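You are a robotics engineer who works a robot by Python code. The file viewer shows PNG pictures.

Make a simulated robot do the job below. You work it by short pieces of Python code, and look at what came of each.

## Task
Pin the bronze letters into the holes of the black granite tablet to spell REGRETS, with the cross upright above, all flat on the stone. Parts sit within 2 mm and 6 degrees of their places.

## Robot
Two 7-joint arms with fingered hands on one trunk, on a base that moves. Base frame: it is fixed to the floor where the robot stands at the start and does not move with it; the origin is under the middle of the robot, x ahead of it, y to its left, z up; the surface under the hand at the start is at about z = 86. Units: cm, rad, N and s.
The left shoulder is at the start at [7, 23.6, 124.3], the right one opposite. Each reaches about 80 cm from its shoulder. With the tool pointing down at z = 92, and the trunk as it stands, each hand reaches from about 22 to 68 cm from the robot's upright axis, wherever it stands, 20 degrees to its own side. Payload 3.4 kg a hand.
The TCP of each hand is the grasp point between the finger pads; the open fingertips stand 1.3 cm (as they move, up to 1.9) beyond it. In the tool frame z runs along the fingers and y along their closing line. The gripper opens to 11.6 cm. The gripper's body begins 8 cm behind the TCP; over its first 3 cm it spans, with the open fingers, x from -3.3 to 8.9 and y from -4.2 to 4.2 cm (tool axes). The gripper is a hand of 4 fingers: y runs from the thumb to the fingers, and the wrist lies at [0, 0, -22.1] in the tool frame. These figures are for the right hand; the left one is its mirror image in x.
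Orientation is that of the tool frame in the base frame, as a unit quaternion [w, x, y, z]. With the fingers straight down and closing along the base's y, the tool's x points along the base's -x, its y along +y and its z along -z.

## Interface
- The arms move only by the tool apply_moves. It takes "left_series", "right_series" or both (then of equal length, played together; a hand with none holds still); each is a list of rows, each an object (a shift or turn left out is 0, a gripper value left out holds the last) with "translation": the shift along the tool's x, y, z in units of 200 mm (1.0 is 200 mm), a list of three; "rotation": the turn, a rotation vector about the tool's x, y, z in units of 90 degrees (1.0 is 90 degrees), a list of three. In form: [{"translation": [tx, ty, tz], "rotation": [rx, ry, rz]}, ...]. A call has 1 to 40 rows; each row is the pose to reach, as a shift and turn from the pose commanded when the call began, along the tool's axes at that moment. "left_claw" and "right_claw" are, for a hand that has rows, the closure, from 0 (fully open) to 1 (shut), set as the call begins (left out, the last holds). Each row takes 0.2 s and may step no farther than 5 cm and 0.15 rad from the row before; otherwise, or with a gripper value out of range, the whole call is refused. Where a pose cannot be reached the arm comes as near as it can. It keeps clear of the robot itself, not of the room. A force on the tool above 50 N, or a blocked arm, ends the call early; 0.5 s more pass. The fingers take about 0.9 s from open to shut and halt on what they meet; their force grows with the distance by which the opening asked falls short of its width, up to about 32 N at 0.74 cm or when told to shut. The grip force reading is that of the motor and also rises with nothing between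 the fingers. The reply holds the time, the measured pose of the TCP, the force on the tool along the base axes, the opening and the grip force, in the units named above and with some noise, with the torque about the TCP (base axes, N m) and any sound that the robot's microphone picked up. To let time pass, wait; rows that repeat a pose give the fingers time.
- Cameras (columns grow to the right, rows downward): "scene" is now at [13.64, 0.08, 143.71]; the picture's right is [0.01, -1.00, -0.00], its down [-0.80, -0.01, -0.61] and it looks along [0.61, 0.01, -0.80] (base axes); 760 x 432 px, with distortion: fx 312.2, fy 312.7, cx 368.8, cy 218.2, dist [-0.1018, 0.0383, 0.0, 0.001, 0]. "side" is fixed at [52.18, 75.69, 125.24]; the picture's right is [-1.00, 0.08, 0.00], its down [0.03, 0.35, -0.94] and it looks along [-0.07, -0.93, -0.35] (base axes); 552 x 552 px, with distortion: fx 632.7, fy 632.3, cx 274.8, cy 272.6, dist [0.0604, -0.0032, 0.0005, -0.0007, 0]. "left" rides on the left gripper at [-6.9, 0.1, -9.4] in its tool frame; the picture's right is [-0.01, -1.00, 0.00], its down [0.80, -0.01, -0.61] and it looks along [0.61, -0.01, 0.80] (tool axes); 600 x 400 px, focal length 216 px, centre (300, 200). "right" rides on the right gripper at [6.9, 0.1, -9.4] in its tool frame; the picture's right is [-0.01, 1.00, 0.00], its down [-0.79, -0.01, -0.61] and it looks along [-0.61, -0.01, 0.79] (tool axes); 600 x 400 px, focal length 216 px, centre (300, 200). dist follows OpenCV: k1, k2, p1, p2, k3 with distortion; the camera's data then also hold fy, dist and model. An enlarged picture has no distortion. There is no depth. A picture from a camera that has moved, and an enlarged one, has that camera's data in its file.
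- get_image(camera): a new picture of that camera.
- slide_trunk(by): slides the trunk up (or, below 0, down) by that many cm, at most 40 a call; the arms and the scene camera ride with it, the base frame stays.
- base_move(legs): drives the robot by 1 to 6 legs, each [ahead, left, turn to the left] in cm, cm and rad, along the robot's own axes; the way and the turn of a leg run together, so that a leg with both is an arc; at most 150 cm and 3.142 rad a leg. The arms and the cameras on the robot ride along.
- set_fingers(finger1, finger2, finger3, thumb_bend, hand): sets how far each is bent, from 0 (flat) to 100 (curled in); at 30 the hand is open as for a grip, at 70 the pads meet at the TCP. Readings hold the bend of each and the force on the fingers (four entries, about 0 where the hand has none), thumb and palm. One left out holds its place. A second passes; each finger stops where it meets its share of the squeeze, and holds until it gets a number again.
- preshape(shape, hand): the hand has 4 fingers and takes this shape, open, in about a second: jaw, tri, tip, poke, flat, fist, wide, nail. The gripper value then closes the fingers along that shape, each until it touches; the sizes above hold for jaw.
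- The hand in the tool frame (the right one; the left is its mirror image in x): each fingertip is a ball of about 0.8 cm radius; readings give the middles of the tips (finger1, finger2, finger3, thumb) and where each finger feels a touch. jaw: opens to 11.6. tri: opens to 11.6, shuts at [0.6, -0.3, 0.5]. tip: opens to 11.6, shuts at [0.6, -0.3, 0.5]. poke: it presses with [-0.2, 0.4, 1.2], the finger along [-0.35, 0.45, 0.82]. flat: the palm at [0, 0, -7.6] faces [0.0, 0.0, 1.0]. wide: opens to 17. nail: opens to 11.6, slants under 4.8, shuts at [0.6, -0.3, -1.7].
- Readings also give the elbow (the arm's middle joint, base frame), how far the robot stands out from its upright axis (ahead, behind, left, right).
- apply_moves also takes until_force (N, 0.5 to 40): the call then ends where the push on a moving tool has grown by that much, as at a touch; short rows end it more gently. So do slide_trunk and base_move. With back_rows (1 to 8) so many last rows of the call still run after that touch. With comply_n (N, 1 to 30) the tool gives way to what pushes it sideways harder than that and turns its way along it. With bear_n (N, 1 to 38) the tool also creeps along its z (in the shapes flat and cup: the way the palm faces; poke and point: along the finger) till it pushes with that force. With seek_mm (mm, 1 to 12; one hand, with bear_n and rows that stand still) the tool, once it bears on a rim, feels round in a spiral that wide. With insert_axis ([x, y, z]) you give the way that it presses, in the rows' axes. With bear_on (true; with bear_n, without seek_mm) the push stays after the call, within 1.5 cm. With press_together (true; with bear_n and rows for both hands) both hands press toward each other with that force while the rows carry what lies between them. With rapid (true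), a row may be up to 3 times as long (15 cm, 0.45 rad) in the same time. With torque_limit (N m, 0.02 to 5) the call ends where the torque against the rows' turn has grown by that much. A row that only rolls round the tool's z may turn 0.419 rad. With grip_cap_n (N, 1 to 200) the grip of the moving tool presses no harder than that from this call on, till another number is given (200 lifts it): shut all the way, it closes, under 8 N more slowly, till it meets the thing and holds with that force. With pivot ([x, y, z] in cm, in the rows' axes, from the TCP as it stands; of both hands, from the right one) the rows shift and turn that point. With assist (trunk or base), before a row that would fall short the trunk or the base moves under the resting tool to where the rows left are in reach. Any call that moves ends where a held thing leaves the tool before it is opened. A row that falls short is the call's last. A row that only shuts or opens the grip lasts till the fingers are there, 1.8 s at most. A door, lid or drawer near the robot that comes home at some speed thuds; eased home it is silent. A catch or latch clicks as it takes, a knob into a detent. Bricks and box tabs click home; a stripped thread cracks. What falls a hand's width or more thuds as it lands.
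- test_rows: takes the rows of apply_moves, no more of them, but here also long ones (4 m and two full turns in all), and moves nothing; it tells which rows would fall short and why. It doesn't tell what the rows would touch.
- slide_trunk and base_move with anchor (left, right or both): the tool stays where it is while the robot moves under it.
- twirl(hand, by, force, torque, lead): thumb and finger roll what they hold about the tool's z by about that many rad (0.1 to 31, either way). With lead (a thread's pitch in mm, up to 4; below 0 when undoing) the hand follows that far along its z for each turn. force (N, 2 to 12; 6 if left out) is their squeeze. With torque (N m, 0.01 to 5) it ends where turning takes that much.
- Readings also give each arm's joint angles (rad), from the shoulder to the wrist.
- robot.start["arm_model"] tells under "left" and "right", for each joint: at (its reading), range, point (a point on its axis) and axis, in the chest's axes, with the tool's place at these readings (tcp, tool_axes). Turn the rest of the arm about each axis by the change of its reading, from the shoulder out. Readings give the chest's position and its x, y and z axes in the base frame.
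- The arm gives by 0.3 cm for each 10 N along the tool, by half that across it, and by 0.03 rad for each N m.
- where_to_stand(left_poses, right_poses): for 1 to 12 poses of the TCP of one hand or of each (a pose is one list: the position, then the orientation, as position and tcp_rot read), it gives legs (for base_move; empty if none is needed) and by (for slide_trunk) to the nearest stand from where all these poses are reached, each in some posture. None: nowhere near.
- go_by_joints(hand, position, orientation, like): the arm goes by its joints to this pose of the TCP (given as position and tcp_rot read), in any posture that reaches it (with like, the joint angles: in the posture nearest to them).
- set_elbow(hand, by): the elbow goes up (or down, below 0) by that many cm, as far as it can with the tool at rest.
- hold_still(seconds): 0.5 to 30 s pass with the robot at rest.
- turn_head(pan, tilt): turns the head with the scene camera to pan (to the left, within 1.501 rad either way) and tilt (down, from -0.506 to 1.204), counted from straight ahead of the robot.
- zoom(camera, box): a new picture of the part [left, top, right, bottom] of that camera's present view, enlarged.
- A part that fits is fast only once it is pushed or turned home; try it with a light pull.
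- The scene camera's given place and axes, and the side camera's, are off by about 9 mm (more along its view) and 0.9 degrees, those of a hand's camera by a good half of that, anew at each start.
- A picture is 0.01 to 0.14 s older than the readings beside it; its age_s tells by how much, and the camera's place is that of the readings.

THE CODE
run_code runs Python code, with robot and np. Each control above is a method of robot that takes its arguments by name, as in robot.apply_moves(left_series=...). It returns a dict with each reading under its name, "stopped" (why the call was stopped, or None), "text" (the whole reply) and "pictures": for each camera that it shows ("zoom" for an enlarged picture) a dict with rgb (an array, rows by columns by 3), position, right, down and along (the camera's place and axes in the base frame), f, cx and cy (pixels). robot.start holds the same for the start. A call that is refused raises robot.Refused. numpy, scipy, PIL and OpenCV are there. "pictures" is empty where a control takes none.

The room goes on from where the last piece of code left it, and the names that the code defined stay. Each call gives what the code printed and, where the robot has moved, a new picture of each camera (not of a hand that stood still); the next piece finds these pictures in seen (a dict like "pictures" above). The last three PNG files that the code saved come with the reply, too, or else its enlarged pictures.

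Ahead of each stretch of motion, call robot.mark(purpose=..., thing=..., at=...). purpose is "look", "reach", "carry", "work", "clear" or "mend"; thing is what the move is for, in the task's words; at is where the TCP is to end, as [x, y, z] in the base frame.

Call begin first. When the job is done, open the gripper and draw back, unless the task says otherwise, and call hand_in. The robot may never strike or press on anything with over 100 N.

Request:
begin()

```text
The code runs in /workdir/runs/start0.
time: 0.0
left_position: [54.38, 16.7, 109.65]
left_tcp_rot: [0.0, 0.0, 1.0, 0.0]
left_contact_force: [0.8, 0.6, -0.2]
left_moment: [0.0, -0.03, 0.0]
left_grip_width: 11.59
left_gripper_force: 0.0
left_shape: jaw
left_bend: [30.0, 30.0, 30.0, 30.0]
left_finger forces: [0.0, 0.0, 0.0, 0.0, 0.1, 0.0]
left_fingertips: [[-1.92, 6.59, 0.56], [1.9, 6.55, 0.55], [1.88, -6.62, 0.46], [-1.85, -6.67, 0.47]]
left_joint angles: [1.642, 0.585, -1.436, 1.384, -1.545, 1.751, -0.764]
left_elbow: [31.28, 36.2, 126.77]
right_position: [38.01, -15.78, 115.61]
right_tcp_rot: [-0.001, 0.001, 1.0, 0.002]
right_contact_force: [0.2, 0.1, 0.7]
right_moment: [0.02, -0.01, 0.01]
right_grip_width: 11.58
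right_gripper_force: 0.1
right_shape: jaw
right_bend: [30.0, 30.0, 30.0, 30.0]
right_finger forces: [0.0, 0.0, 0.0, 0.0, 0.0, 0.0]
right_fingertips: [[1.87, 6.62, 0.55], [-1.87, 6.6, 0.47], [-1.87, -6.51, 0.54], [1.87, -6.62, 0.55]]
right_joint angles: [-0.401, 2.512, 0.735, 2.075, -0.771, 1.269, 2.492]
right_elbow: [17.91, -38.07, 144.92]
trunk travel left (down, up): [-75.0, 19.0]
robot x, y, heading: [-0.24, -0.06, -0.0]
stands out: [63.9, 26.3, 43.2, 45.6]
chest position: [0.2, -0.01, 124.38]
chest axes: [[1.0, 0.0, -0.0028], [0.0, 1.0, 0.0], [0.0028, 0.0, 1.0]]
head pan, tilt: [0.01, 0.916]
at 0 s; pictures: scene, right, left, side
```

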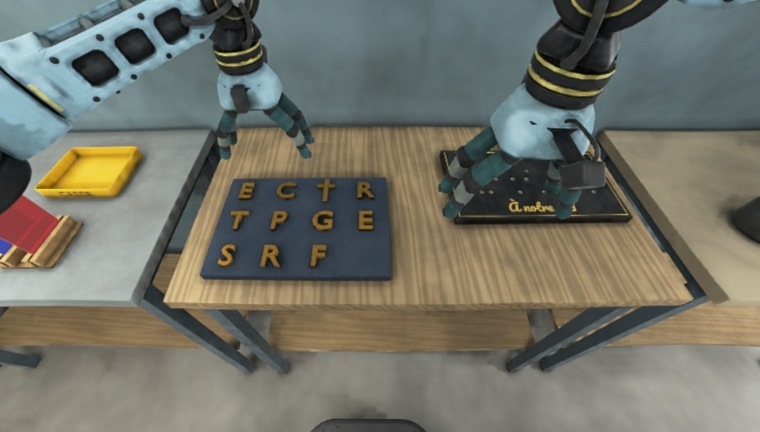

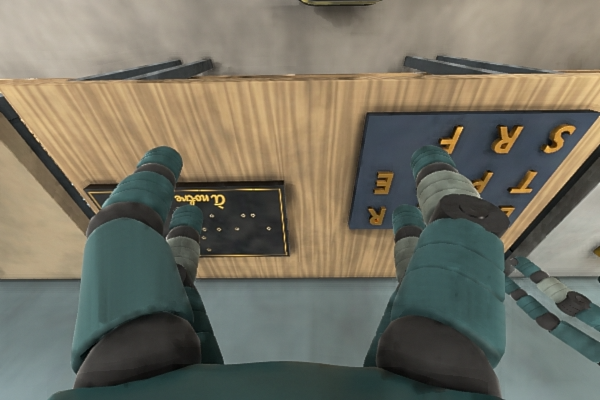

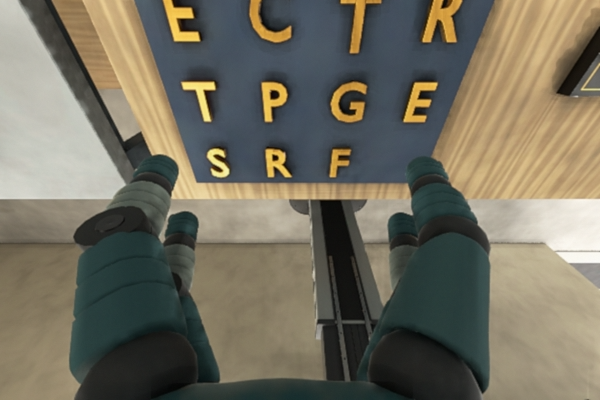

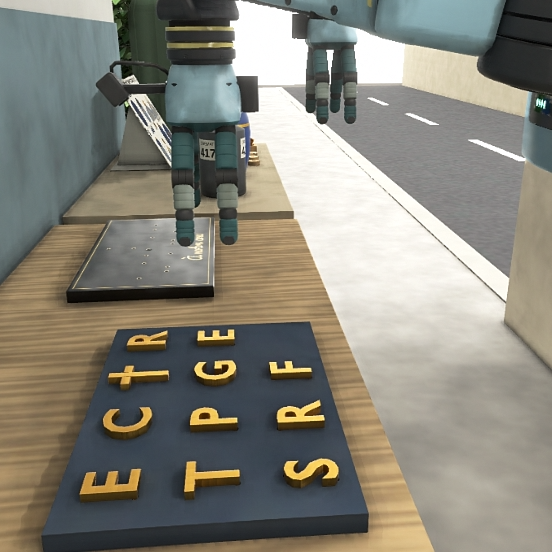

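```python
from PIL import Image
import cv2, json
def save(p,name):
    Image.fromarray(np.asarray(p['rgb']).astype(np.uint8)).save(name)
print(robot.start.keys())
for k,p in robot.start['pictures'].items():
    print(k,{a:(b if a!='rgb' else b.shape) for a,b in p.items()})
print(robot.start['arm_model'])
z1=robot.zoom(camera='scene',box=[190,160,410,290]);print({a:(b if a!='rgb' else b.shape) for a,b in z1['pictures']['zoom'].items()})
z2=robot.zoom(camera='scene',box=[430,130,650,240])
z3=robot.zoom(camera='side',box=[50,200,230,320])
save(z1['pictures']['zoom'],'a.png');save(z2['pictures']['zoom'],'b.png');save(z3['pictures']['zoom'],'c.png')
```

```text
dict_keys(['stopped', 'text', 'time', 'left_position', 'left_tcp_rot', 'left_contact_force', 'left_moment', 'left_grip_width', 'left_gripper_force', 'left_shape', 'left_bend', 'left_finger forces', 'left_fingertips', 'left_joint angles', 'left_elbow', 'right_position', 'right_tcp_rot', 'right_contact_force', 'right_moment', 'right_grip_width', 'right_gripper_force', 'right_shape', 'right_bend', 'right_finger forces', 'right_fingertips', 'right_joint angles', 'right_elbow', 'trunk travel left (down, up)', 'robot x, y, heading', 'stands out', 'chest position', 'chest axes', 'head pan, tilt', 'pictures', 'arm_model'])
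scene {'position': array([1.3640e+01, 8.0000e-02, 1.4371e+02]), 'right': array([ 1.080e-02, -9.999e-01, -1.000e-04]), 'down': array([-0.7953, -0.0086, -0.6062]), 'along': array([ 0.6062,  0.0066, -0.7953]), 'f': 312.2, 'cx': 368.8, 'cy': 218.2, 'fy': 312.7, 'dist': array([-0.1018,  0.0383,  0.    ,  0.001 ,  0.    ]), 'model': 'radial', 'age_s': 0.032, 'rgb': (432, 760, 3)}
right {'position': array([ 31.04, -15.78, 124.94]), 'right': array([0.0117, 0.9999, 0.0026]), 'down': array([ 0.7943, -0.0109,  0.6074]), 'along': array([ 0.6074, -0.0052, -0.7944]), 'f': 215.7, 'cx': 300.0, 'cy': 200.0, 'age_s': 0.031, 'rgb': (400, 600, 3)}
left {'position': array([ 61.29,  16.96, 119.23]), 'right': array([ 9.2e-03, -1.0e+00,  2.0e-04]), 'down': array([-0.794 , -0.0072,  0.6078]), 'along': array([-0.6078, -0.0057, -0.794 ]), 'f': 215.7, 'cx': 300.0, 'cy': 200.0, 'age_s': 0.029, 'rgb': (400, 600, 3)}
side {'position': array([ 52.18,  75.69, 125.24]), 'right': array([-0.9969,  0.0783,  0.    ]), 'down': array([ 0.0274,  0.3483, -0.937 ]), 'along': array([-0.0734, -0.9341, -0.3494]), 'f': 632.7, 'cx': 274.8, 'cy': 272.6, 'fy': 632.3, 'dist': array([ 0.0604, -0.0032,  0.0005, -0.0007,  0.    ]), 'model': 'radial', 'age_s': 0.071, 'rgb': (552, 552, 3)}
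{'left': {'at': [1.64218, 0.58399, -1.43693, 1.38387, -1.54514, 1.75074, -0.76463], 'range': [[-1.15192, 2.96706], [-0.40143, 2.56563], [-2.56563, 2.56563], [0.03491, 2.51327], [-2.86234, 2.86234], [-2.00713, 2.00713], [-3.00197, 3.00197]], 'point': [[6.65, 16.92, 0.03], [6.65, 23.61, 0.03], [13.48, 28.14, 0.53], [30.94, 36.32, 2.21], [39.61, 31.42, 4.06], [53.65, 16.77, 7.82], [53.67, 16.77, 2.32]], 'axis': [[0.0, -1.0, 0.0], [-0.074, 0.0, 0.9973], [-0.832, -0.5513, -0.0618], [0.1467, -0.1114, -0.9829], [-0.6803, 0.71, -0.182], [0.7216, 0.6923, 0.0032], [-0.0045, 0.0, 1.0]], 'slides': [False, False, False, False, False, False, False], 'tcp': [53.75, 16.77, -14.32], 'tool_axes': [[-1.0, 0.0, -0.0045], [0.0, 1.0, 0.0], [0.0045, 0.0, -1.0]]}, 'right': {'at': [-0.40177, 2.51083, 0.73566, 2.07607, -0.77144, 1.26798, 2.4925], 'range': [[-1.15192, 2.96706], [-0.40143, 2.56563], [-2.56563, 2.56563], [0.03491, 2.51327], [-2.86234, 2.86234], [-2.00713, 2.00713], [-3.00197, 3.00197]], 'point': [[6.65, -16.92, 0.03], [6.65, -23.61, 0.03], [9.23, -28.44, 6.13], [17.63, -38.18, 20.6], [25.22, -31.53, 19.73], [37.2, -15.85, 13.68], [37.23, -15.84, 8.18]], 'axis': [[0.0, -1.0, 0.0], [-0.9215, 0.0, 0.3885], [0.3137, -0.5897, 0.7442], [-0.4485, 0.5988, 0.6636], [0.5805, 0.7597, -0.2931], [-0.7953, 0.6062, -0.0041], [0.0064, 0.0017, -1.0]], 'slides': [False, False, False, False, False, False, False], 'tcp': [37.34, -15.81, -8.46], 'tool_axes': [[-1.0, 0.0021, -0.0064], [0.0021, 1.0, 0.0017], [0.0064, 0.0017, -1.0]]}}
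{'position': array([1.3640e+01, 8.0000e-02, 1.4371e+02]), 'right': array([ 1.080e-02, -9.999e-01, -1.000e-04]), 'down': array([-0.7953, -0.0086, -0.6062]), 'along': array([ 0.6062,  0.0066, -0.7953]), 'f': 1006.9, 'cx': 612.5, 'cy': 194.2, 'age_s': 0.032, 'rgb': (434, 760, 3)}
at 0 s; pictures: a.png, b.png, c.png
```

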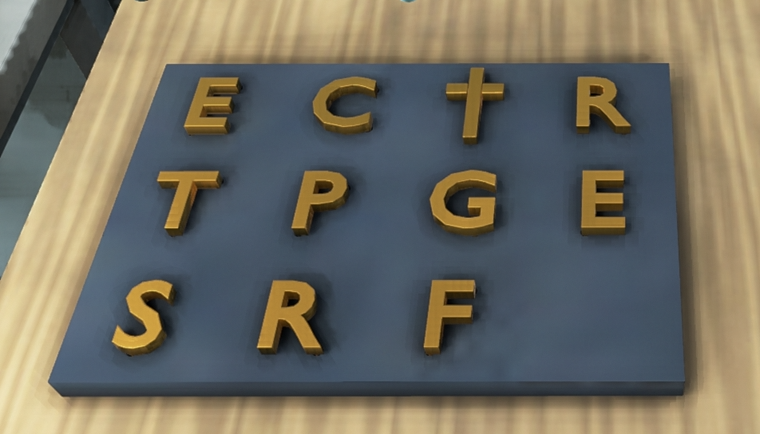

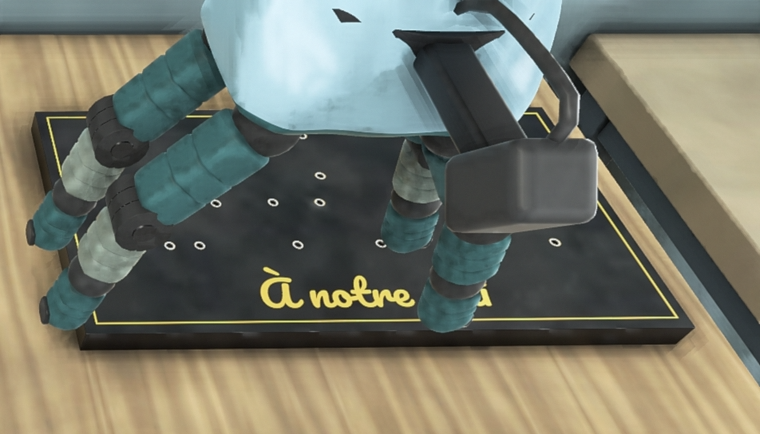

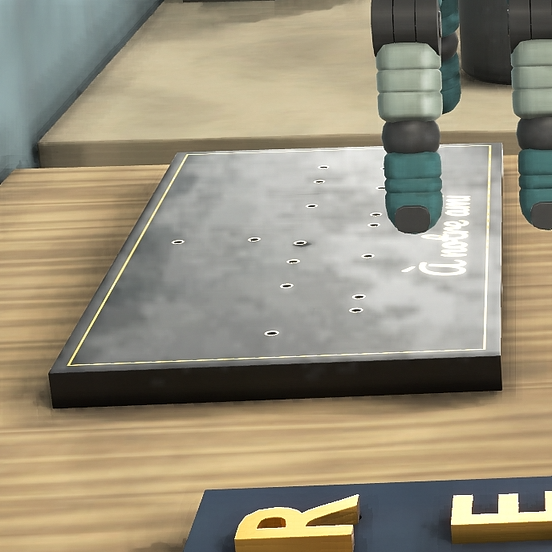

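```python
def zoom(cam,box,name=None):
    z=robot.zoom(camera=cam,box=[float(b) for b in box])['pictures']['zoom']
    if name: save(z,name)
    return z
za=zoom('side',[60,430,250,530],'a.png')
zb=zoom('side',[100,315,340,430],'b.png')
zc=zoom('right',[170,170,300,265],'c.png')
```

```text
at 0 s; pictures: a.png, b.png, c.png
```

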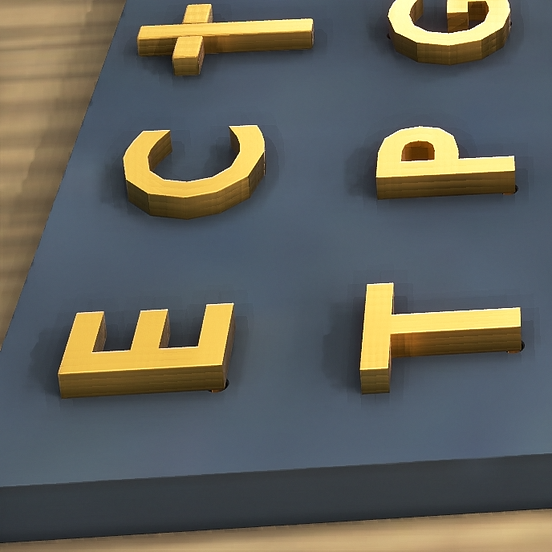

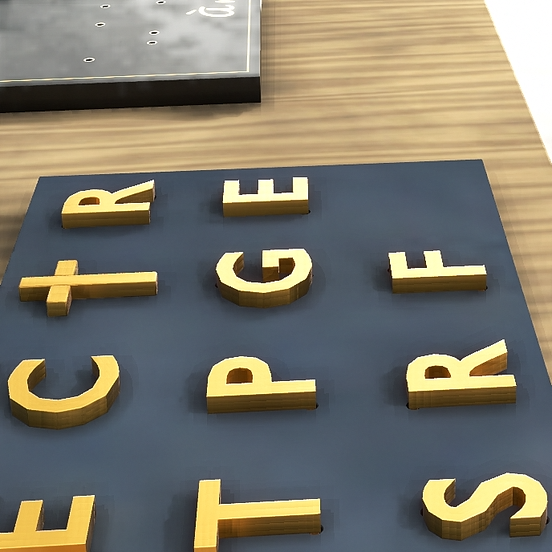

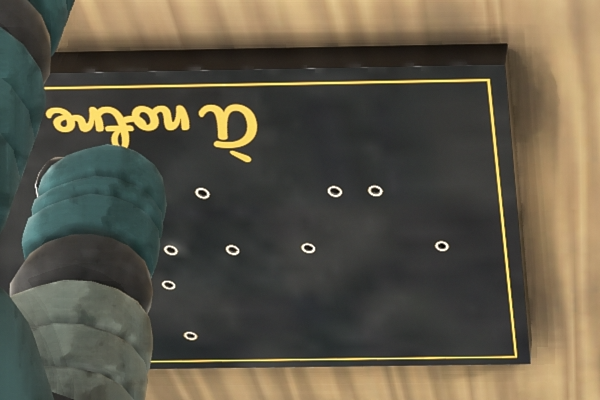

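```python
def montage(ims,cols,name,scale=1.0):
    ims=[np.asarray(i).astype(np.uint8) for i in ims]
    h=max(i.shape[0] for i in ims); w=max(i.shape[1] for i in ims)
    rows=(len(ims)+cols-1)//cols
    M=np.zeros((rows*h,cols*w,3),np.uint8)
    for k,i in enumerate(ims):
        r,c=divmod(k,cols); M[r*h:r*h+i.shape[0],c*w:c*w+i.shape[1]]=i
    if scale!=1: M=cv2.resize(M,None,fx=scale,fy=scale,interpolation=cv2.INTER_AREA)
    Image.fromarray(M).save(name)
L=[zoom('left',b) for b in ([150,0,300,100],[320,0,470,100],[170,70,320,190],[310,70,460,190])]
montage([l['rgb'] for l in L],2,'a.png')
S=[zoom('side',b) for b in ([70,440,162,532],[165,440,257,532],[265,430,357,522],[255,345,347,437],[170,315,262,407],[95,315,187,407])]
montage([l['rgb'] for l in S],3,'b.png')
C=[zoom('scene',b) for b in ([200,170,320,238],[290,170,410,238],[200,220,320,288],[290,200,410,268])]
montage([l['rgb'] for l in C],2,'c.png')
```

```text
at 0 s; pictures: a.png, b.png, c.png
```

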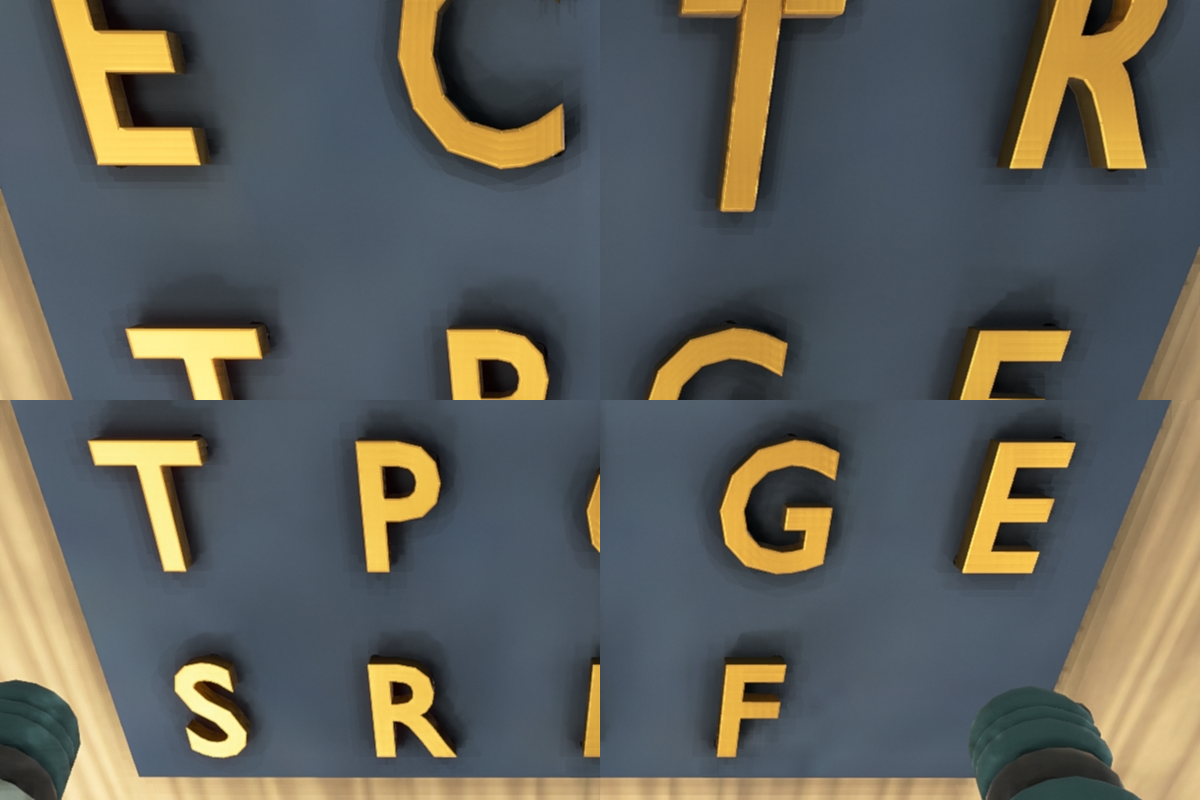

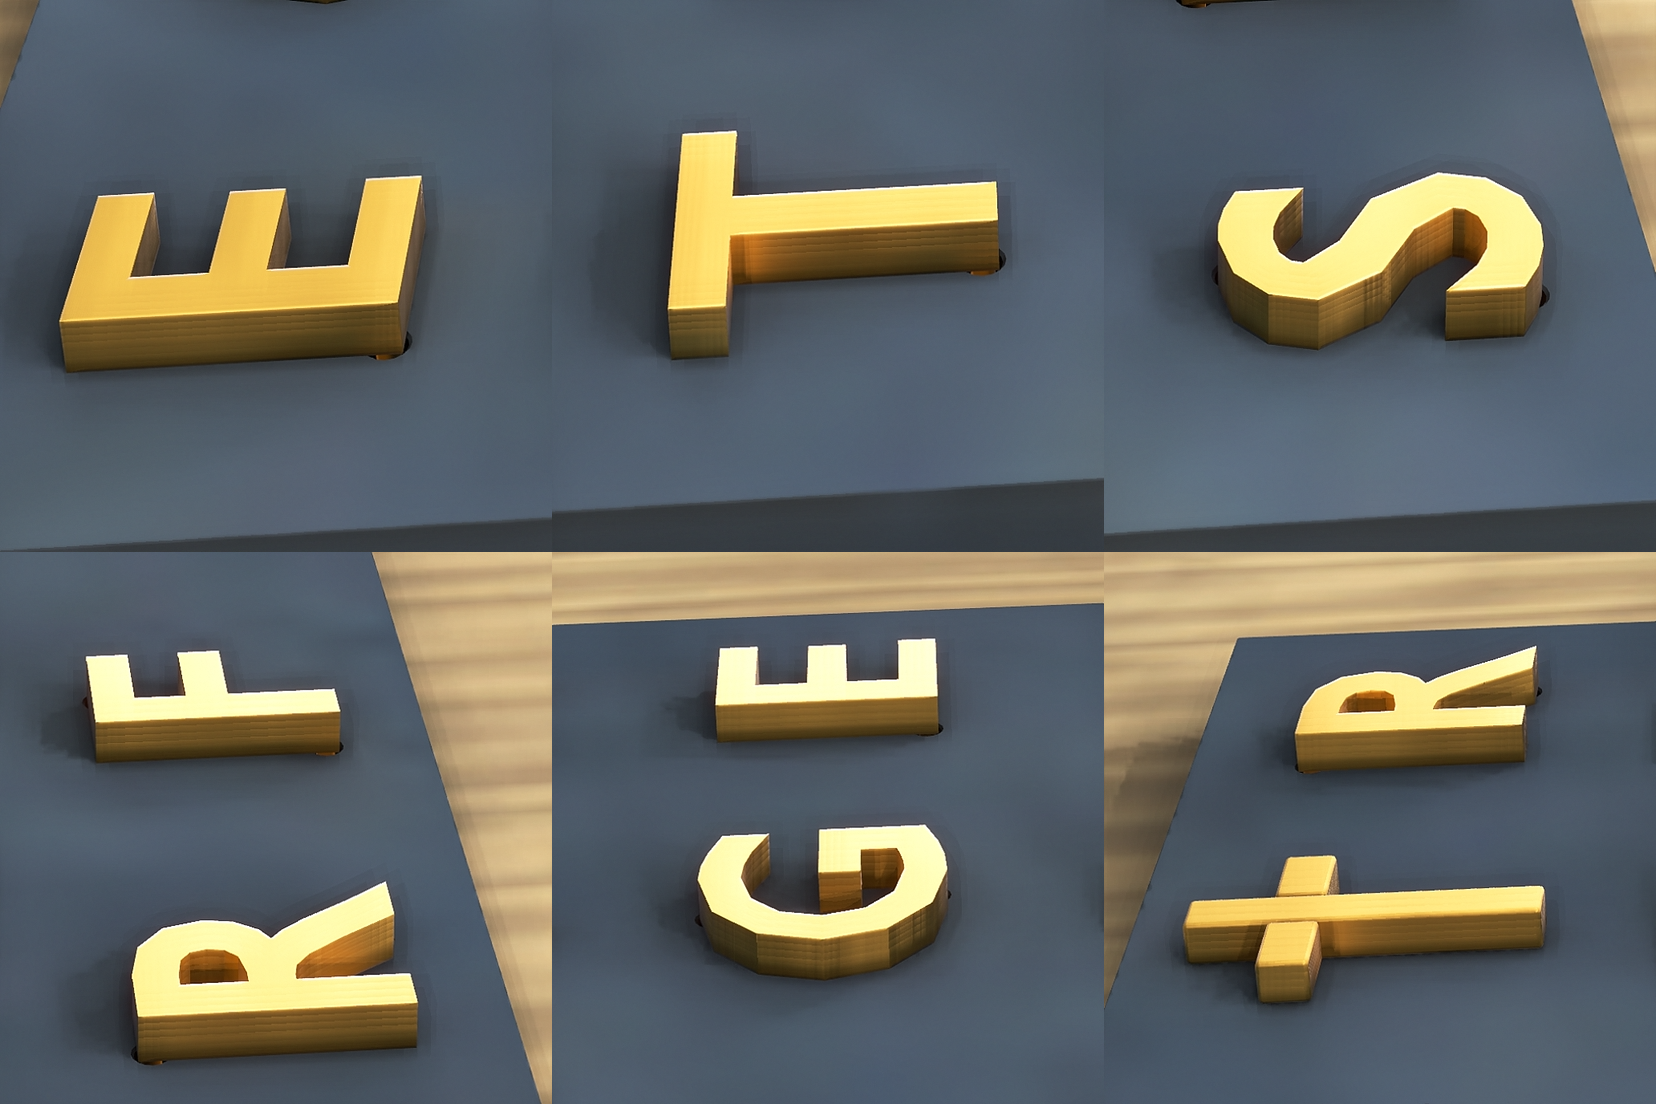

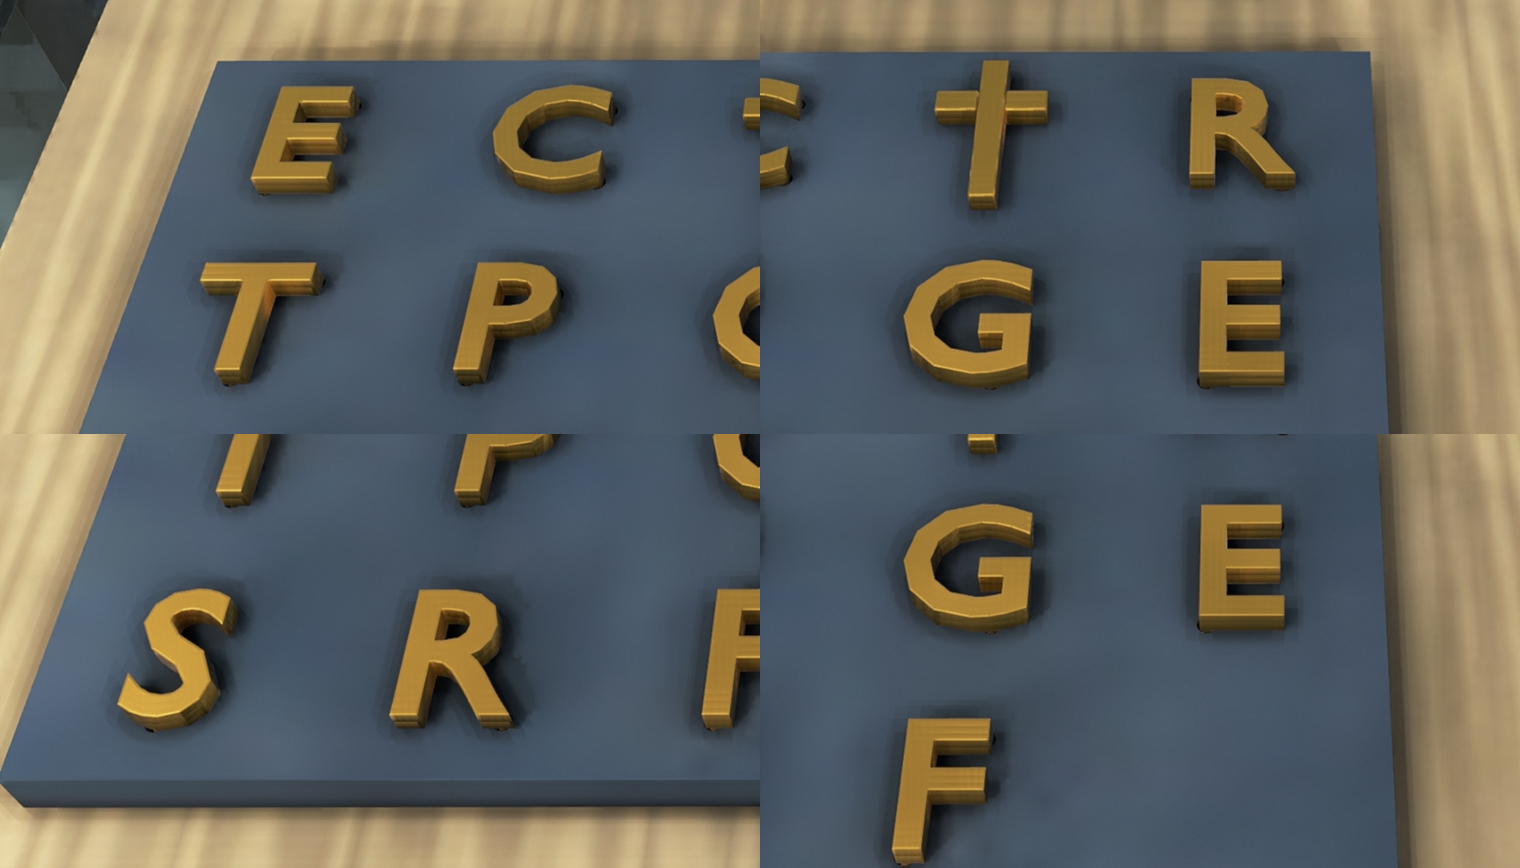

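```python
from scipy.spatial.transform import Rotation as Rot
from scipy.optimize import least_squares
np.set_printoptions(precision=3,suppress=True,linewidth=160)
def camR(p):
    R=np.array([p['right'],p['down'],p['along']]).T
    u,s,vt=np.linalg.svd(R); return u@vt
def ray(p,uv):
    uv=np.array(uv,float)
    fy=p.get('fy',p['f'])
    x=np.array([(uv[0]-p['cx'])/p['f'],(uv[1]-p['cy'])/fy])
    if 'dist' in p:
        x=cv2.undistortPoints(x.reshape(1,1,2),np.eye(3),np.array(p['dist'],float)).ravel()
    d=camR(p)@np.array([x[0],x[1],1.]); return np.array(p['position'],float),d/np.linalg.norm(d)
def onz(p,uv,z):
    o,d=ray(p,uv); return o+d*(z-o[2])/d[2]
def proj(p,X):
    X=np.atleast_2d(X); c=(X-np.array(p['position']))@camR(p)
    x=c[:,:2]/c[:,2:3]
    if 'dist' in p:
        k1,k2,p1,p2,k3=p['dist']; r2=(x**2).sum(1); rad=1+k1*r2+k2*r2**2+k3*r2**3
        x=np.stack([x[:,0]*rad+2*p1*x[:,0]*x[:,1]+p2*(r2+2*x[:,0]**2),x[:,1]*rad+p1*(r2+2*x[:,1]**2)+2*p2*x[:,0]*x[:,1]],1)
    return x*np.array([p['f'],p.get('fy',p['f'])])+np.array([p['cx'],p['cy']])
def tri(obs):
    A=np.zeros((3,3));b=np.zeros(3)
    for p,uv in obs:
        o,d=ray(p,uv);M=np.eye(3)-np.outer(d,d);A+=M;b+=M@o
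    X=np.linalg.solve(A,b)
    return X,[np.linalg.norm(np.cross(X-ray(p,uv)[0],ray(p,uv)[1])) for p,uv in obs]
P0=robot.start['pictures']; Z1=z1['pictures']['zoom'];Z2=z2['pictures']['zoom'];Z3=z3['pictures']['zoom']
print('pad corners')
print(tri([(Z1,(165,64)),(P0['side'],(43,537))]))
print(tri([(Z1,(669,63)),(P0['side'],(117,329)),(P0['right'],(350,229))]))
print(tri([(Z1,(685,381)),(P0['side'],(309,322)),(P0['right'],(368,113)),(P0['left'],(408,183))]))
print(tri([(Z1,(49,381)),(P0['side'],(368,513)),(P0['left'],(197,183))]))
print('tablet')
print(tri([(Z2,(80,333)),(Z3,(501,356)),(zc,(508,66))]))
print(tri([(Z2,(34,112)),(Z3,(50,373)),(zc,(531,363))]))
print(tri([(Z2,(695,327)),(Z3,(502,143))]))
print(tri([(Z2,(80,349)),(Z3,(501,389)),(zc,(507,44))]))
for uv in [(272,333),(356,310),(359,297),(286,285),(293,261),(368,256),(301,243),(254,239),(178,242),(374,225),(376,214),(312,206),(319,181),(324,167)]:
    print(uv,onz(Z3,uv,86))
for uv in [(442,246),(376,190),(335,191),(308,248),(233,250),(203,193),(171,250),(169,285),(191,336)]:
    print(uv,onz(zc,uv,86))
print('table front', onz(P0['scene'],(165,303),84),onz(P0['scene'],(690,300),84))
```

```text
pad corners
(array([67.204, 34.695, 88.767]), [np.float64(0.30146354330778236), np.float64(0.30146354330779773)])
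(array([67.847, -3.879, 88.313]), [np.float64(0.5732596932731693), np.float64(0.5772715889016369), np.float64(0.32448312415250413)])
(array([41.318, -3.626, 87.694]), [np.float64(0.7229302152090039), np.float64(0.4080316174904311), np.float64(0.863091773300048), np.float64(1.5481424237759949)])
(array([41.207, 34.299, 88.501]), [np.float64(0.12127115145711338), np.float64(0.06443822208847763), np.float64(0.08882356248259098)])
tablet
(array([ 55.117, -18.799,  88.352]), [np.float64(0.5512167081006625), np.float64(0.6882844098331771), np.float64(0.37058390835361166)])
(array([ 77.819, -18.583,  88.363]), [np.float64(0.7946996300630588), np.float64(0.7527782915926371), np.float64(0.3566241632292955)])
(array([ 55.592, -60.83 ,  88.419]), [np.float64(0.9011678443964531), np.float64(0.901167844396453)])
(array([ 55.155, -19.089,  86.396]), [np.float64(0.5361562271753633), np.float64(0.6644999725562653), np.float64(0.23380369615836358)])
(272, 333) [ 67.494 -28.166  86.   ]
(356, 310) [ 63.111 -31.539  86.   ]
(359, 297) [ 63.113 -33.747  86.   ]
(286, 285) [ 67.63  -36.213  86.   ]
(293, 261) [ 67.705 -40.664  86.   ]
(368, 256) [ 63.151 -41.273  86.   ]
(301, 243) [ 67.591 -44.202  86.   ]
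(254, 239) [ 70.675 -45.259  86.   ]
(178, 242) [ 75.42 -45.02  86.  ]
(374, 225) [ 63.236 -47.606  86.   ]
(376, 214) [ 63.276 -50.004  86.   ]
(312, 206) [ 67.701 -52.146  86.   ]
(319, 181) [ 67.814 -58.074  86.   ]
(324, 167) [ 67.804 -61.61   86.   ]
(442, 246) [ 69.743 -24.037  86.   ]
(376, 190) [ 65.228 -27.349  86.   ]
(335, 191) [ 65.271 -29.696  86.   ]
(308, 248) [ 69.796 -32.097  86.   ]
(233, 250) [ 69.9   -36.636  86.   ]
(203, 193) [ 65.318 -37.252  86.   ]
(171, 250) [ 69.847 -40.36   86.   ]
(169, 285) [ 72.892 -41.342  86.   ]
(191, 336) [ 77.741 -41.272  86.   ]
table front [36.644 42.588 84.   ] [ 38.109 -67.679  84.   ]
at 0 s; pictures: none, as the robot has not moved
```

```python
def q2R(q): return Rot.from_quat([q[1],q[2],q[3],q[0]]).as_matrix()
def R2q(R):
    q=Rot.from_matrix(R).as_quat(); return [float(q[3]),float(q[0]),float(q[1]),float(q[2])]
R0=np.array([[-1,0,0],[0,1,0],[0,0,-1.]])
def Rz(a): return Rot.from_rotvec([0,0,a]).as_matrix()
RB=Rz(np.pi/2)@R0; RA=Rz(-np.pi/2)@R0
print(RB)
src={}
for n,uv in dict(Ea=(210,103),C=(345,102),X=(474,100),Ra=(600,102),T=(183,200),P=(318,200),G=(464,198),Eb=(603,199),S=(143,314),Rb=(287,314),F=(447,314)).items():
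    src[n]=onz(Z1,uv,89.2); print(n,src[n])
holes=[onz(Z3,uv,88.3) for uv in [(272,333),(356,310),(359,297),(286,285),(293,261),(368,256),(301,243),(254,239),(178,242),(374,225),(376,214),(312,206),(319,181),(324,167)]]
print(np.array(holes))
print('back edge',onz(P0['scene'],(400,126),86.2),'front',onz(P0['scene'],(400,305),86.2),'base front',onz(P0['scene'],(368,419),25))
for RR in (RB,RA):
    poses=[list(map(float,src[n]))+R2q(RR) for n in ['Ea','T','S','Rb','Ra','G']]+[[66,-24,90]+R2q(RR),[66,-56,90]+R2q(RR),[66,-56,95]+R2q(RR),[74,-40,90]+R2q(R0)]
    r=robot.where_to_stand(right_poses=poses); print(r['text'] if r else r)
```

```text
[[-0. -1.  0.]
 [-1.  0.  0.]
 [ 0.  0. -1.]]
Ea [63.254 30.053 89.2  ]
C [63.459 20.199 89.2  ]
X [63.758 10.778 89.2  ]
Ra [63.66  1.54 89.2 ]
T [54.379 29.635 89.2  ]
P [54.477 20.486 89.2  ]
G [54.754 10.609 89.2  ]
Eb [54.77   1.173 89.2  ]
S [45.47  29.732 89.2  ]
Rb [45.567 20.745 89.2  ]
F [45.675 10.76  89.2  ]
[[ 66.596 -22.079  88.3  ]
 [ 62.47  -25.254  88.3  ]
 [ 62.473 -27.333  88.3  ]
 [ 66.724 -29.654  88.3  ]
 [ 66.795 -33.845  88.3  ]
 [ 62.508 -34.417  88.3  ]
 [ 66.688 -37.175  88.3  ]
 [ 69.591 -38.17   88.3  ]
 [ 74.058 -37.945  88.3  ]
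 [ 62.588 -40.379  88.3  ]
 [ 62.626 -42.636  88.3  ]
 [ 66.792 -44.653  88.3  ]
 [ 66.898 -50.234  88.3  ]
 [ 66.888 -53.562  88.3  ]]
back edge [92.581 -8.49  86.2  ] front [36.561 -5.67  86.2  ] base front [21.103  0.478 25.   ]
legs: [[15.0, -7.5, 0.0], [0.0, 0.0, 1.047]]
by: -10.0
legs: [[15.0, -7.5, 0.0], [0.0, 0.0, 1.047]]
by: -10.0
at 0 s; pictures: scene, side
```

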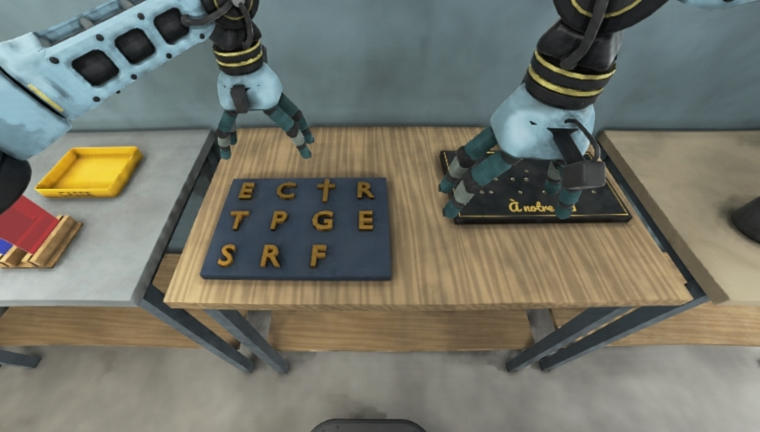

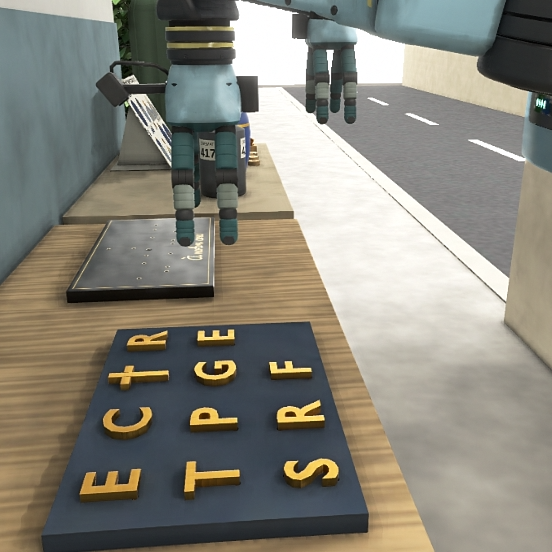

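```python
import pickle
SHOTS=[]  # all measurement pictures
STATE=robot.start
def shot(cam,X,half_px=None,tag=None,base=None):
    """6x (or given) zoom centred on world point X"""
    b=base or robot.get_image(camera=cam)['pictures'][cam]
    H,W=b['rgb'].shape[:2]
    u,v=proj(b,X)[0]
    hw=half_px or W/12; hh=hw*H/W
    u=min(max(u,hw),W-hw); v=min(max(v,hh),H-hh)
    z=zoom(cam,[u-hw,v-hh,u+hw,v+hh]); z=dict(z); z['cam']=cam; z['tag']=tag; z['t']=STATE['time']
    return z
S0={}
for cam in ['scene','side','left','right']:
    b=P0[cam]
    for n in src:
        uv=proj(b,src[n])[0]
        H,W=b['rgb'].shape[:2]
        if 0<uv[0]<W and -10<uv[1]<H:
            S0[cam,n]=shot(cam,src[n],base=b,tag=n,half_px=(75 if cam=='left' else None))
print(list(S0))
AM=robot.start['arm_model']
def fk(hand,q,full=False):
    m=AM[hand]; R=np.eye(3); t=np.zeros(3); pts=[];axs=[]
    for i in range(7):
        p=R@np.array(m['point'][i])+t; a=R@np.array(m['axis'][i]); a/=np.linalg.norm(a)
        pts.append(p);axs.append(a)
        Q=Rot.from_rotvec(a*(q[i]-m['at'][i])).as_matrix()
        R=Q@R; t=Q@(t-p)+p
    T=R@np.array(m['tcp'])+t; RT=R@np.array(m['tool_axes']).T
    return (T,RT,np.array(pts),np.array(axs)) if full else (T,RT)
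def ik(hand,p,R,q0,iters=100,center=0.05):
    m=AM[hand]; lo,hi=np.array(m['range']).T; q=np.array(q0,float); mid=(lo+hi)/2
    for it in range(iters):
        T,RT,pts,axs=fk(hand,q,True)
        e=np.r_[(p-T)/30,Rot.from_matrix(R@RT.T).as_rotvec()]
        J=np.vstack([np.cross(axs,T-pts).T/30,axs.T])
        Ji=J.T@np.linalg.inv(J@J.T+1e-3*np.eye(6))
        g=-((q-mid)/(hi-lo)*2)**3*center*(it<iters-15)
        dq=Ji@e+(np.eye(7)-Ji@J)@g
        dq*=min(1,0.3/np.abs(dq).max()); q=np.clip(q+dq,lo+.02,hi-.02)
    T,RT,pts,axs=fk(hand,q,True)
    return q,np.linalg.norm(p-T)+30*np.linalg.norm(Rot.from_matrix(R@RT.T).as_rotvec()),pts
tg={n:np.r_[src[n][:2],89.] for n in ['Ea','T','S','Rb','Ra','G','Eb','X']}
tg.update(r1=np.array([65,-24,89.]),s7=np.array([65,-55,89.]),s7u=np.array([65,-55,94.]),x8=np.array([72,-38,89.]))
q00=robot.start['right_joint angles']
for st in [(15,-7.5,1.047,114.4),(15,0,0.6,114.4),(17,3,0.5,118),(17,-2,0.8,120),(20,6,0.3,120)]:
    Rb=Rz(st[2]); c=np.array([st[0],st[1],st[3]])
    sh=c+Rb@np.array([6.65,-23.6,0]); print(st,'shoulder',sh)
    for n,p in tg.items():
        q,e,pts=ik('right',Rb.T@(p-c),Rb.T@RB,[0.6,1.2,0.7,1.5,-0.7,1.2,1.5],iters=60)
        print('  ',n,round(np.linalg.norm(p+[0,0,22.1]-sh),1),q.round(2),round(e,2),(Rb@pts[3]+c).round(0))
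```

```text
[('scene', 'Ea'), ('scene', 'C'), ('scene', 'X'), ('scene', 'Ra'), ('scene', 'T'), ('scene', 'P'), ('scene', 'G'), ('scene', 'Eb'), ('scene', 'S'), ('scene', 'Rb'), ('scene', 'F'), ('side', 'Ea'), ('side', 'C'), ('side', 'X'), ('side', 'Ra'), ('side', 'T'), ('side', 'P'), ('side', 'G'), ('side', 'Eb'), ('side', 'S'), ('side', 'Rb'), ('side', 'F'), ('left', 'Ea'), ('left', 'C'), ('left', 'X'), ('left', 'Ra'), ('left', 'T'), ('left', 'P'), ('left', 'G'), ('left', 'Eb'), ('left', 'S'), ('left', 'Rb'), ('left', 'F'), ('right', 'Ea'), ('right', 'C'), ('right', 'X'), ('right', 'Ra'), ('right', 'T'), ('right', 'P'), ('right', 'G'), ('right', 'Eb'), ('right', 'S'), ('right', 'Rb'), ('right', 'F')]
(15, -7.5, 1.047, 114.4) shoulder [ 38.762 -13.546 114.4  ]
   Ea 50.1 [ 1.31  0.63 -1.26  1.25 -1.82  1.66  1.63] 0.0 [ 62.  -0. 109.]
   T 46.0 [ 1.28  0.59 -1.27  1.51 -1.82  1.69  1.91] 0.0 [ 62.   0. 108.]
   S 43.9 [-1.13  2.55  1.04  1.67 -1.26  1.17  2.15] 14.44 [ 61.  -1. 123.]
   Rb 35.1 [-1.04  2.55  0.89  2.04 -1.31  1.07  2.28] 0.32 [ 61.  -2. 125.]
   Ra 29.3 [-0.56  1.23  0.56  2.29 -1.8   1.74  1.56] 0.0 [ 61. -28. 107.]
   G 29.2 [ 0.74  1.21 -0.81  2.29 -1.79  1.72  2.01] 0.0 [ 65. -18. 107.]
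   Eb 22.0 [-0.59  1.24  0.49  2.49 -1.82  1.74  1.85] 4.49 [ 60. -29. 107.]
   X 35.0 [ 0.68  1.27 -0.69  2.05 -1.77  1.69  1.7 ] 0.0 [ 65. -20. 108.]
   r1 28.4 [-1.05  0.39  1.39  2.32 -1.92  1.91  0.6 ] 0.0 [ 40. -38. 102.]
   s7 49.2 [ 2.45  2.55 -1.06  1.32 -2.73  1.99 -0.77] 6.85 [ 47. -35.  99.]
   s7u 49.1 [ 2.17  2.55 -1.1   1.33 -2.37  1.99 -0.58] 9.23 [ 45. -38. 104.]
   x8 41.4 [-0.96  0.5   1.57  1.75 -2.07  1.94  0.07] 0.0 [ 43. -37. 102.]
(15, 0, 0.6, 114.4) shoulder [ 33.814 -15.723 114.4  ]
   Ea 54.5 [ 1.45  0.07 -1.47  0.89 -1.72  1.57  1.42] 0.0 [ 56.   0. 112.]
   T 49.9 [ 1.44  0.12 -1.5   1.27 -1.71  1.58  1.74] 0.0 [ 57.  -1. 111.]
   S 47.0 [-1.13  2.55  1.21  1.72 -1.31  1.18  2.09] 35.7 [ 60. -14. 124.]
   Rb 38.5 [ 1.35  0.35 -1.47  1.89 -1.75  1.66  2.13] 0.0 [ 59.  -6. 109.]
   Ra 34.6 [ 0.93  1.11 -0.95  2.06 -1.8   1.72  1.45] 0.0 [ 57. -28. 107.]
   G 33.8 [ 1.18  0.8  -1.27  2.1  -1.8   1.72  1.84] 0.0 [ 60. -19. 107.]
   Eb 27.1 [ 0.84  1.13 -0.94  2.37 -1.81  1.75  1.72] 0.0 [ 57. -29. 107.]
   X 40.1 [ 1.21  0.81 -1.24  1.81 -1.79  1.7   1.55] 0.0 [ 60. -19. 108.]
   r1 32.4 [-0.77  0.96  0.95  2.16 -1.89  1.86  0.67] 0.0 [ 40. -40. 103.]
   s7 50.3 [-1.13  2.55  1.19  0.05 -0.24  1.99 -2.4 ] 157.86 [ 60. -14. 124.]
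   s7u 50.2 [-1.13  2.55  1.2   0.05 -0.09  1.99 -2.02] 150.51 [ 60. -14. 124.]
   x8 44.3 [-0.69  1.03  1.05  1.6  -1.99  1.84  0.15] 0.0 [ 42. -40. 104.]
(17, 3, 0.5, 118) shoulder [ 34.15  -14.523 118.   ]
   Ea 53.7 [ 1.38  0.02 -1.49  0.97 -1.77  1.52  1.45] 0.0 [ 57.   0. 113.]
   T 49.1 [ 1.36  0.06 -1.53  1.32 -1.78  1.54  1.76] 0.0 [ 57.  -1. 113.]
   S 46.2 [ 1.35 -0.02 -1.57  1.5  -1.79  1.56  2.02] 0.0 [ 56.   1. 112.]
   Rb 37.7 [ 1.25  0.28 -1.52  1.93 -1.87  1.64  2.12] 0.0 [ 59.  -7. 110.]
   Ra 34.3 [ 0.84  1.04 -0.98  2.08 -1.9   1.68  1.41] 0.0 [ 56. -28. 109.]
   G 33.2 [ 1.06  0.73 -1.28  2.12 -1.92  1.71  1.81] 0.0 [ 59. -19. 108.]
   Eb 26.8 [ 0.7   1.06 -0.95  2.38 -1.96  1.73  1.66] 0.0 [ 55. -29. 107.]
   X 39.6 [ 1.12  0.75 -1.26  1.84 -1.88  1.66  1.53] 0.0 [ 60. -19. 109.]
   r1 33.0 [-0.75  0.98  0.79  2.13 -1.96  1.75  0.61] 0.0 [ 39. -39. 107.]
   s7 51.4 [-0.9   1.02  1.22  1.17 -1.97  1.65 -0.41] 0.0 [ 38. -40. 110.]
   s7u 50.9 [-1.13  2.55  1.11  0.05  0.18  1.99 -0.03] 115.85 [ 60. -15. 127.]
   x8 45.1 [-0.64  1.08  0.86  1.56 -1.97  1.71  0.12] 0.0 [ 42. -39. 108.]
(17, -2, 0.8, 120) shoulder [ 38.563 -13.672 120.   ]
   Ea 51.0 [ 1.27  0.36 -1.38  1.19 -1.86  1.54  1.6 ] 0.0 [ 61.  -0. 113.]
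   T 47.0 [ 1.24  0.35 -1.41  1.45 -1.88  1.58  1.88] 0.0 [ 61.  -0. 112.]
   S 44.8 [ 1.24  0.23 -1.47  1.57 -1.89  1.59  2.12] 0.0 [ 59.   2. 111.]
   Rb 36.2 [ 1.08  0.5  -1.38  1.99 -1.98  1.69  2.23] 0.0 [ 62.  -5. 109.]
   Ra 30.7 [ 0.24  1.32 -0.48  2.23 -1.9   1.54  1.55] 0.0 [ 60. -29. 113.]
   G 30.5 [ 0.75  0.95 -1.02  2.24 -2.02  1.71  1.92] 0.0 [ 63. -19. 108.]
   Eb 23.7 [ 0.14  1.27 -0.49  2.49 -2.02  1.61  1.82] 0.65 [ 60. -29. 111.]
   X 36.2 [ 0.79  1.01 -0.96  1.99 -1.95  1.65  1.64] 0.0 [ 63. -20. 110.]
   r1 29.7 [-0.96  0.54  1.06  2.27 -2.07  1.79  0.54] 0.0 [ 38. -37. 106.]
   s7 49.9 [ 2.56  2.55  2.5   0.05 -0.48  1.99 -2.25] 86.93 [ 41. -31.  99.]
   s7u 49.2 [-0.51  0.71  1.83  1.32 -2.76  1.99 -0.78] 4.71 [ 46. -35. 104.]
   x8 42.3 [-0.89  0.66  1.25  1.71 -2.08  1.76  0.07] 0.0 [ 42. -38. 107.]
(20, 6, 0.3, 120) shoulder [ 33.327 -14.581 120.   ]
   Ea 54.5 [ 1.35 -0.2  -1.55  0.9  -1.78  1.49  1.4 ] 0.0 [ 55.   1. 114.]
   T 49.8 [ 1.33 -0.14 -1.59  1.28 -1.8   1.51  1.72] 0.0 [ 56.  -1. 114.]
   S 46.8 [ 1.29 -0.2  -1.63  1.46 -1.84  1.54  1.98] 0.0 [ 55.   1. 113.]
   Rb 38.4 [ 1.2   0.11 -1.58  1.89 -1.94  1.64  2.07] 0.0 [ 58.  -7. 110.]
   Ra 35.5 [ 0.93  0.85 -1.15  2.03 -1.97  1.67  1.37] 0.0 [ 55. -28. 109.]
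   G 34.2 [ 1.07  0.56 -1.39  2.08 -1.98  1.69  1.76] 0.0 [ 58. -20. 109.]
   Eb 28.1 [ 0.78  0.89 -1.12  2.33 -2.05  1.74  1.59] 0.0 [ 53. -29. 107.]
   X 40.6 [ 1.15  0.55 -1.37  1.79 -1.92  1.62  1.49] 0.0 [ 59. -19. 111.]
   r1 34.2 [-0.56  1.23  0.42  2.08 -1.9   1.58  0.65] 0.0 [ 39. -40. 112.]
   s7 52.1 [ 0.13  1.83 -0.94  1.11 -0.89  1.04 -0.5 ] 0.0 [ 42. -40. 125.]
   s7u 51.5 [ 0.13  1.95 -0.93  1.15 -0.83  1.1  -0.51] 0.0 [ 42. -39. 128.]
   x8 46.1 [-0.41  1.35  0.34  1.51 -1.77  1.48  0.16] 0.0 [ 42. -40. 114.]
at 0 s; pictures: 066_zoom.png, 067_zoom.png, 068_zoom.png
```

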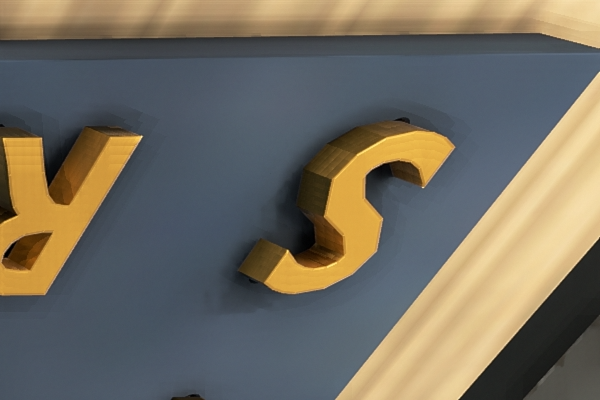

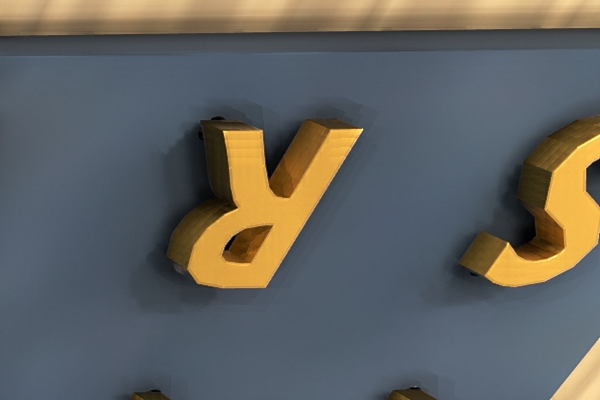

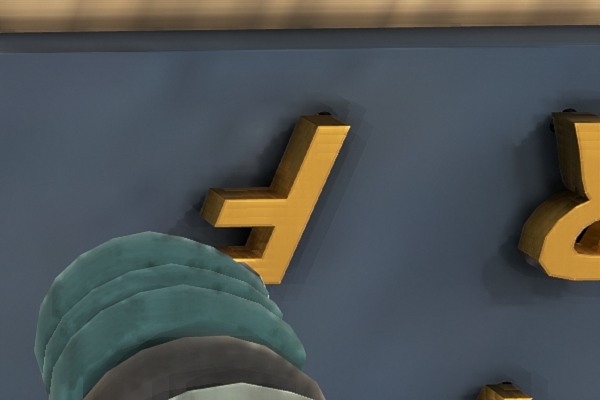

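```python
a=zoom('left',[225,190,450,400]); b=zoom('right',[150,0,450,120]); c=zoom('scene',[140,280,720,432])
save(a,'a.png');save(b,'b.png');save(c,'c.png')
for nm,uv in dict(legL=(283,370),legL2=(247,368),legR=(512,368),legR2=(546,368)).items(): print(nm,onz(P0['scene'],uv,0))
```

```text
legL [40.464 37.488  0.   ]
legL2 [40.703 53.49   0.   ]
legR [ 41.79  -62.032   0.   ]
legR2 [ 41.481 -77.301   0.   ]
at 0 s; pictures: a.png, b.png, c.png
```

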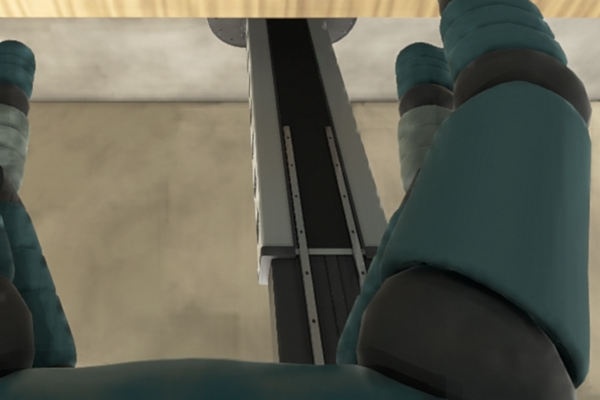

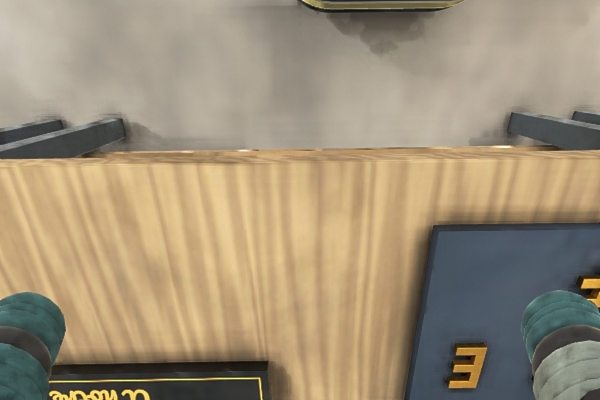

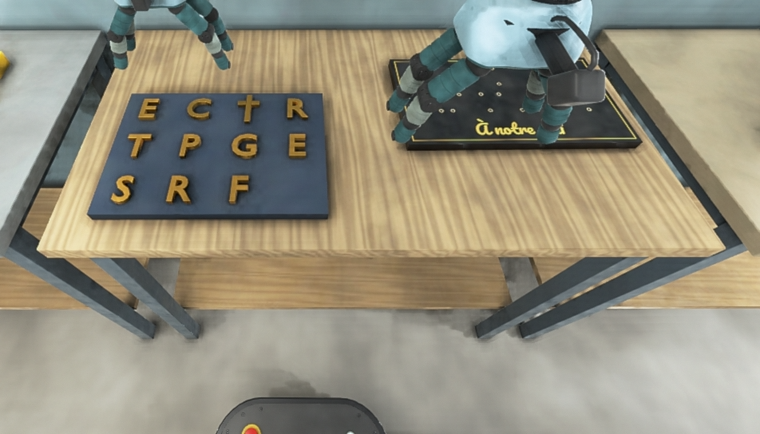

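```python
for z in (0,10,15,20,25,30):
    print(z,'shelf front',onz(P0['scene'],(400,351),z),'base front',onz(c,(300,398),z),onz(c,(218,432),z),onz(c,(385,432),z),'rightcam',onz(b,(380,11),z), onz(b,(380,148),z))
names=['Ra','Rb','Ea','Eb','G','T','S','X']
montage([S0['left',n]['rgb'] for n in names],3,'a.png',0.85)
montage([S0['scene',n]['rgb'] for n in names],3,'b.png',0.7)
montage([S0['side',n]['rgb'] for n in names],3,'c.png',0.9)
```

```text
0 shelf front [ 49.404 -13.331   0.   ] base front [22.707  0.501  0.   ] [13.943 24.984  0.   ] [ 14.485 -25.091   0.   ] rightcam [21.106  1.926  0.   ] [46.874  4.523  0.   ]
10 shelf front [ 46.916 -12.398  10.   ] base front [22.076  0.472 10.   ] [13.922 23.251 10.   ] [ 14.426 -23.34   10.   ] rightcam [21.901  0.509 10.   ] [45.606  2.898 10.   ]
15 shelf front [ 45.671 -11.931  15.   ] base front [21.761  0.457 15.   ] [13.911 22.385 15.   ] [ 14.397 -22.464  15.   ] rightcam [22.299 -0.2   15.   ] [44.973  2.085 15.   ]
20 shelf front [ 44.427 -11.465  20.   ] base front [21.445  0.443 20.   ] [13.901 21.518 20.   ] [ 14.367 -21.588  20.   ] rightcam [22.696 -0.909 20.   ] [44.339  1.273 20.   ]
25 shelf front [ 43.183 -10.998  25.   ] base front [21.13   0.428 25.   ] [13.89  20.652 25.   ] [ 14.338 -20.713  25.   ] rightcam [23.094 -1.617 25.   ] [43.705  0.46  25.   ]
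30 shelf front [ 41.938 -10.531  30.   ] base front [20.814  0.413 30.   ] [13.88  19.785 30.   ] [ 14.308 -19.837  30.   ] rightcam [23.491 -2.326 30.   ] [43.072 -0.352 30.   ]
at 0 s; pictures: a.png, b.png, c.png
```

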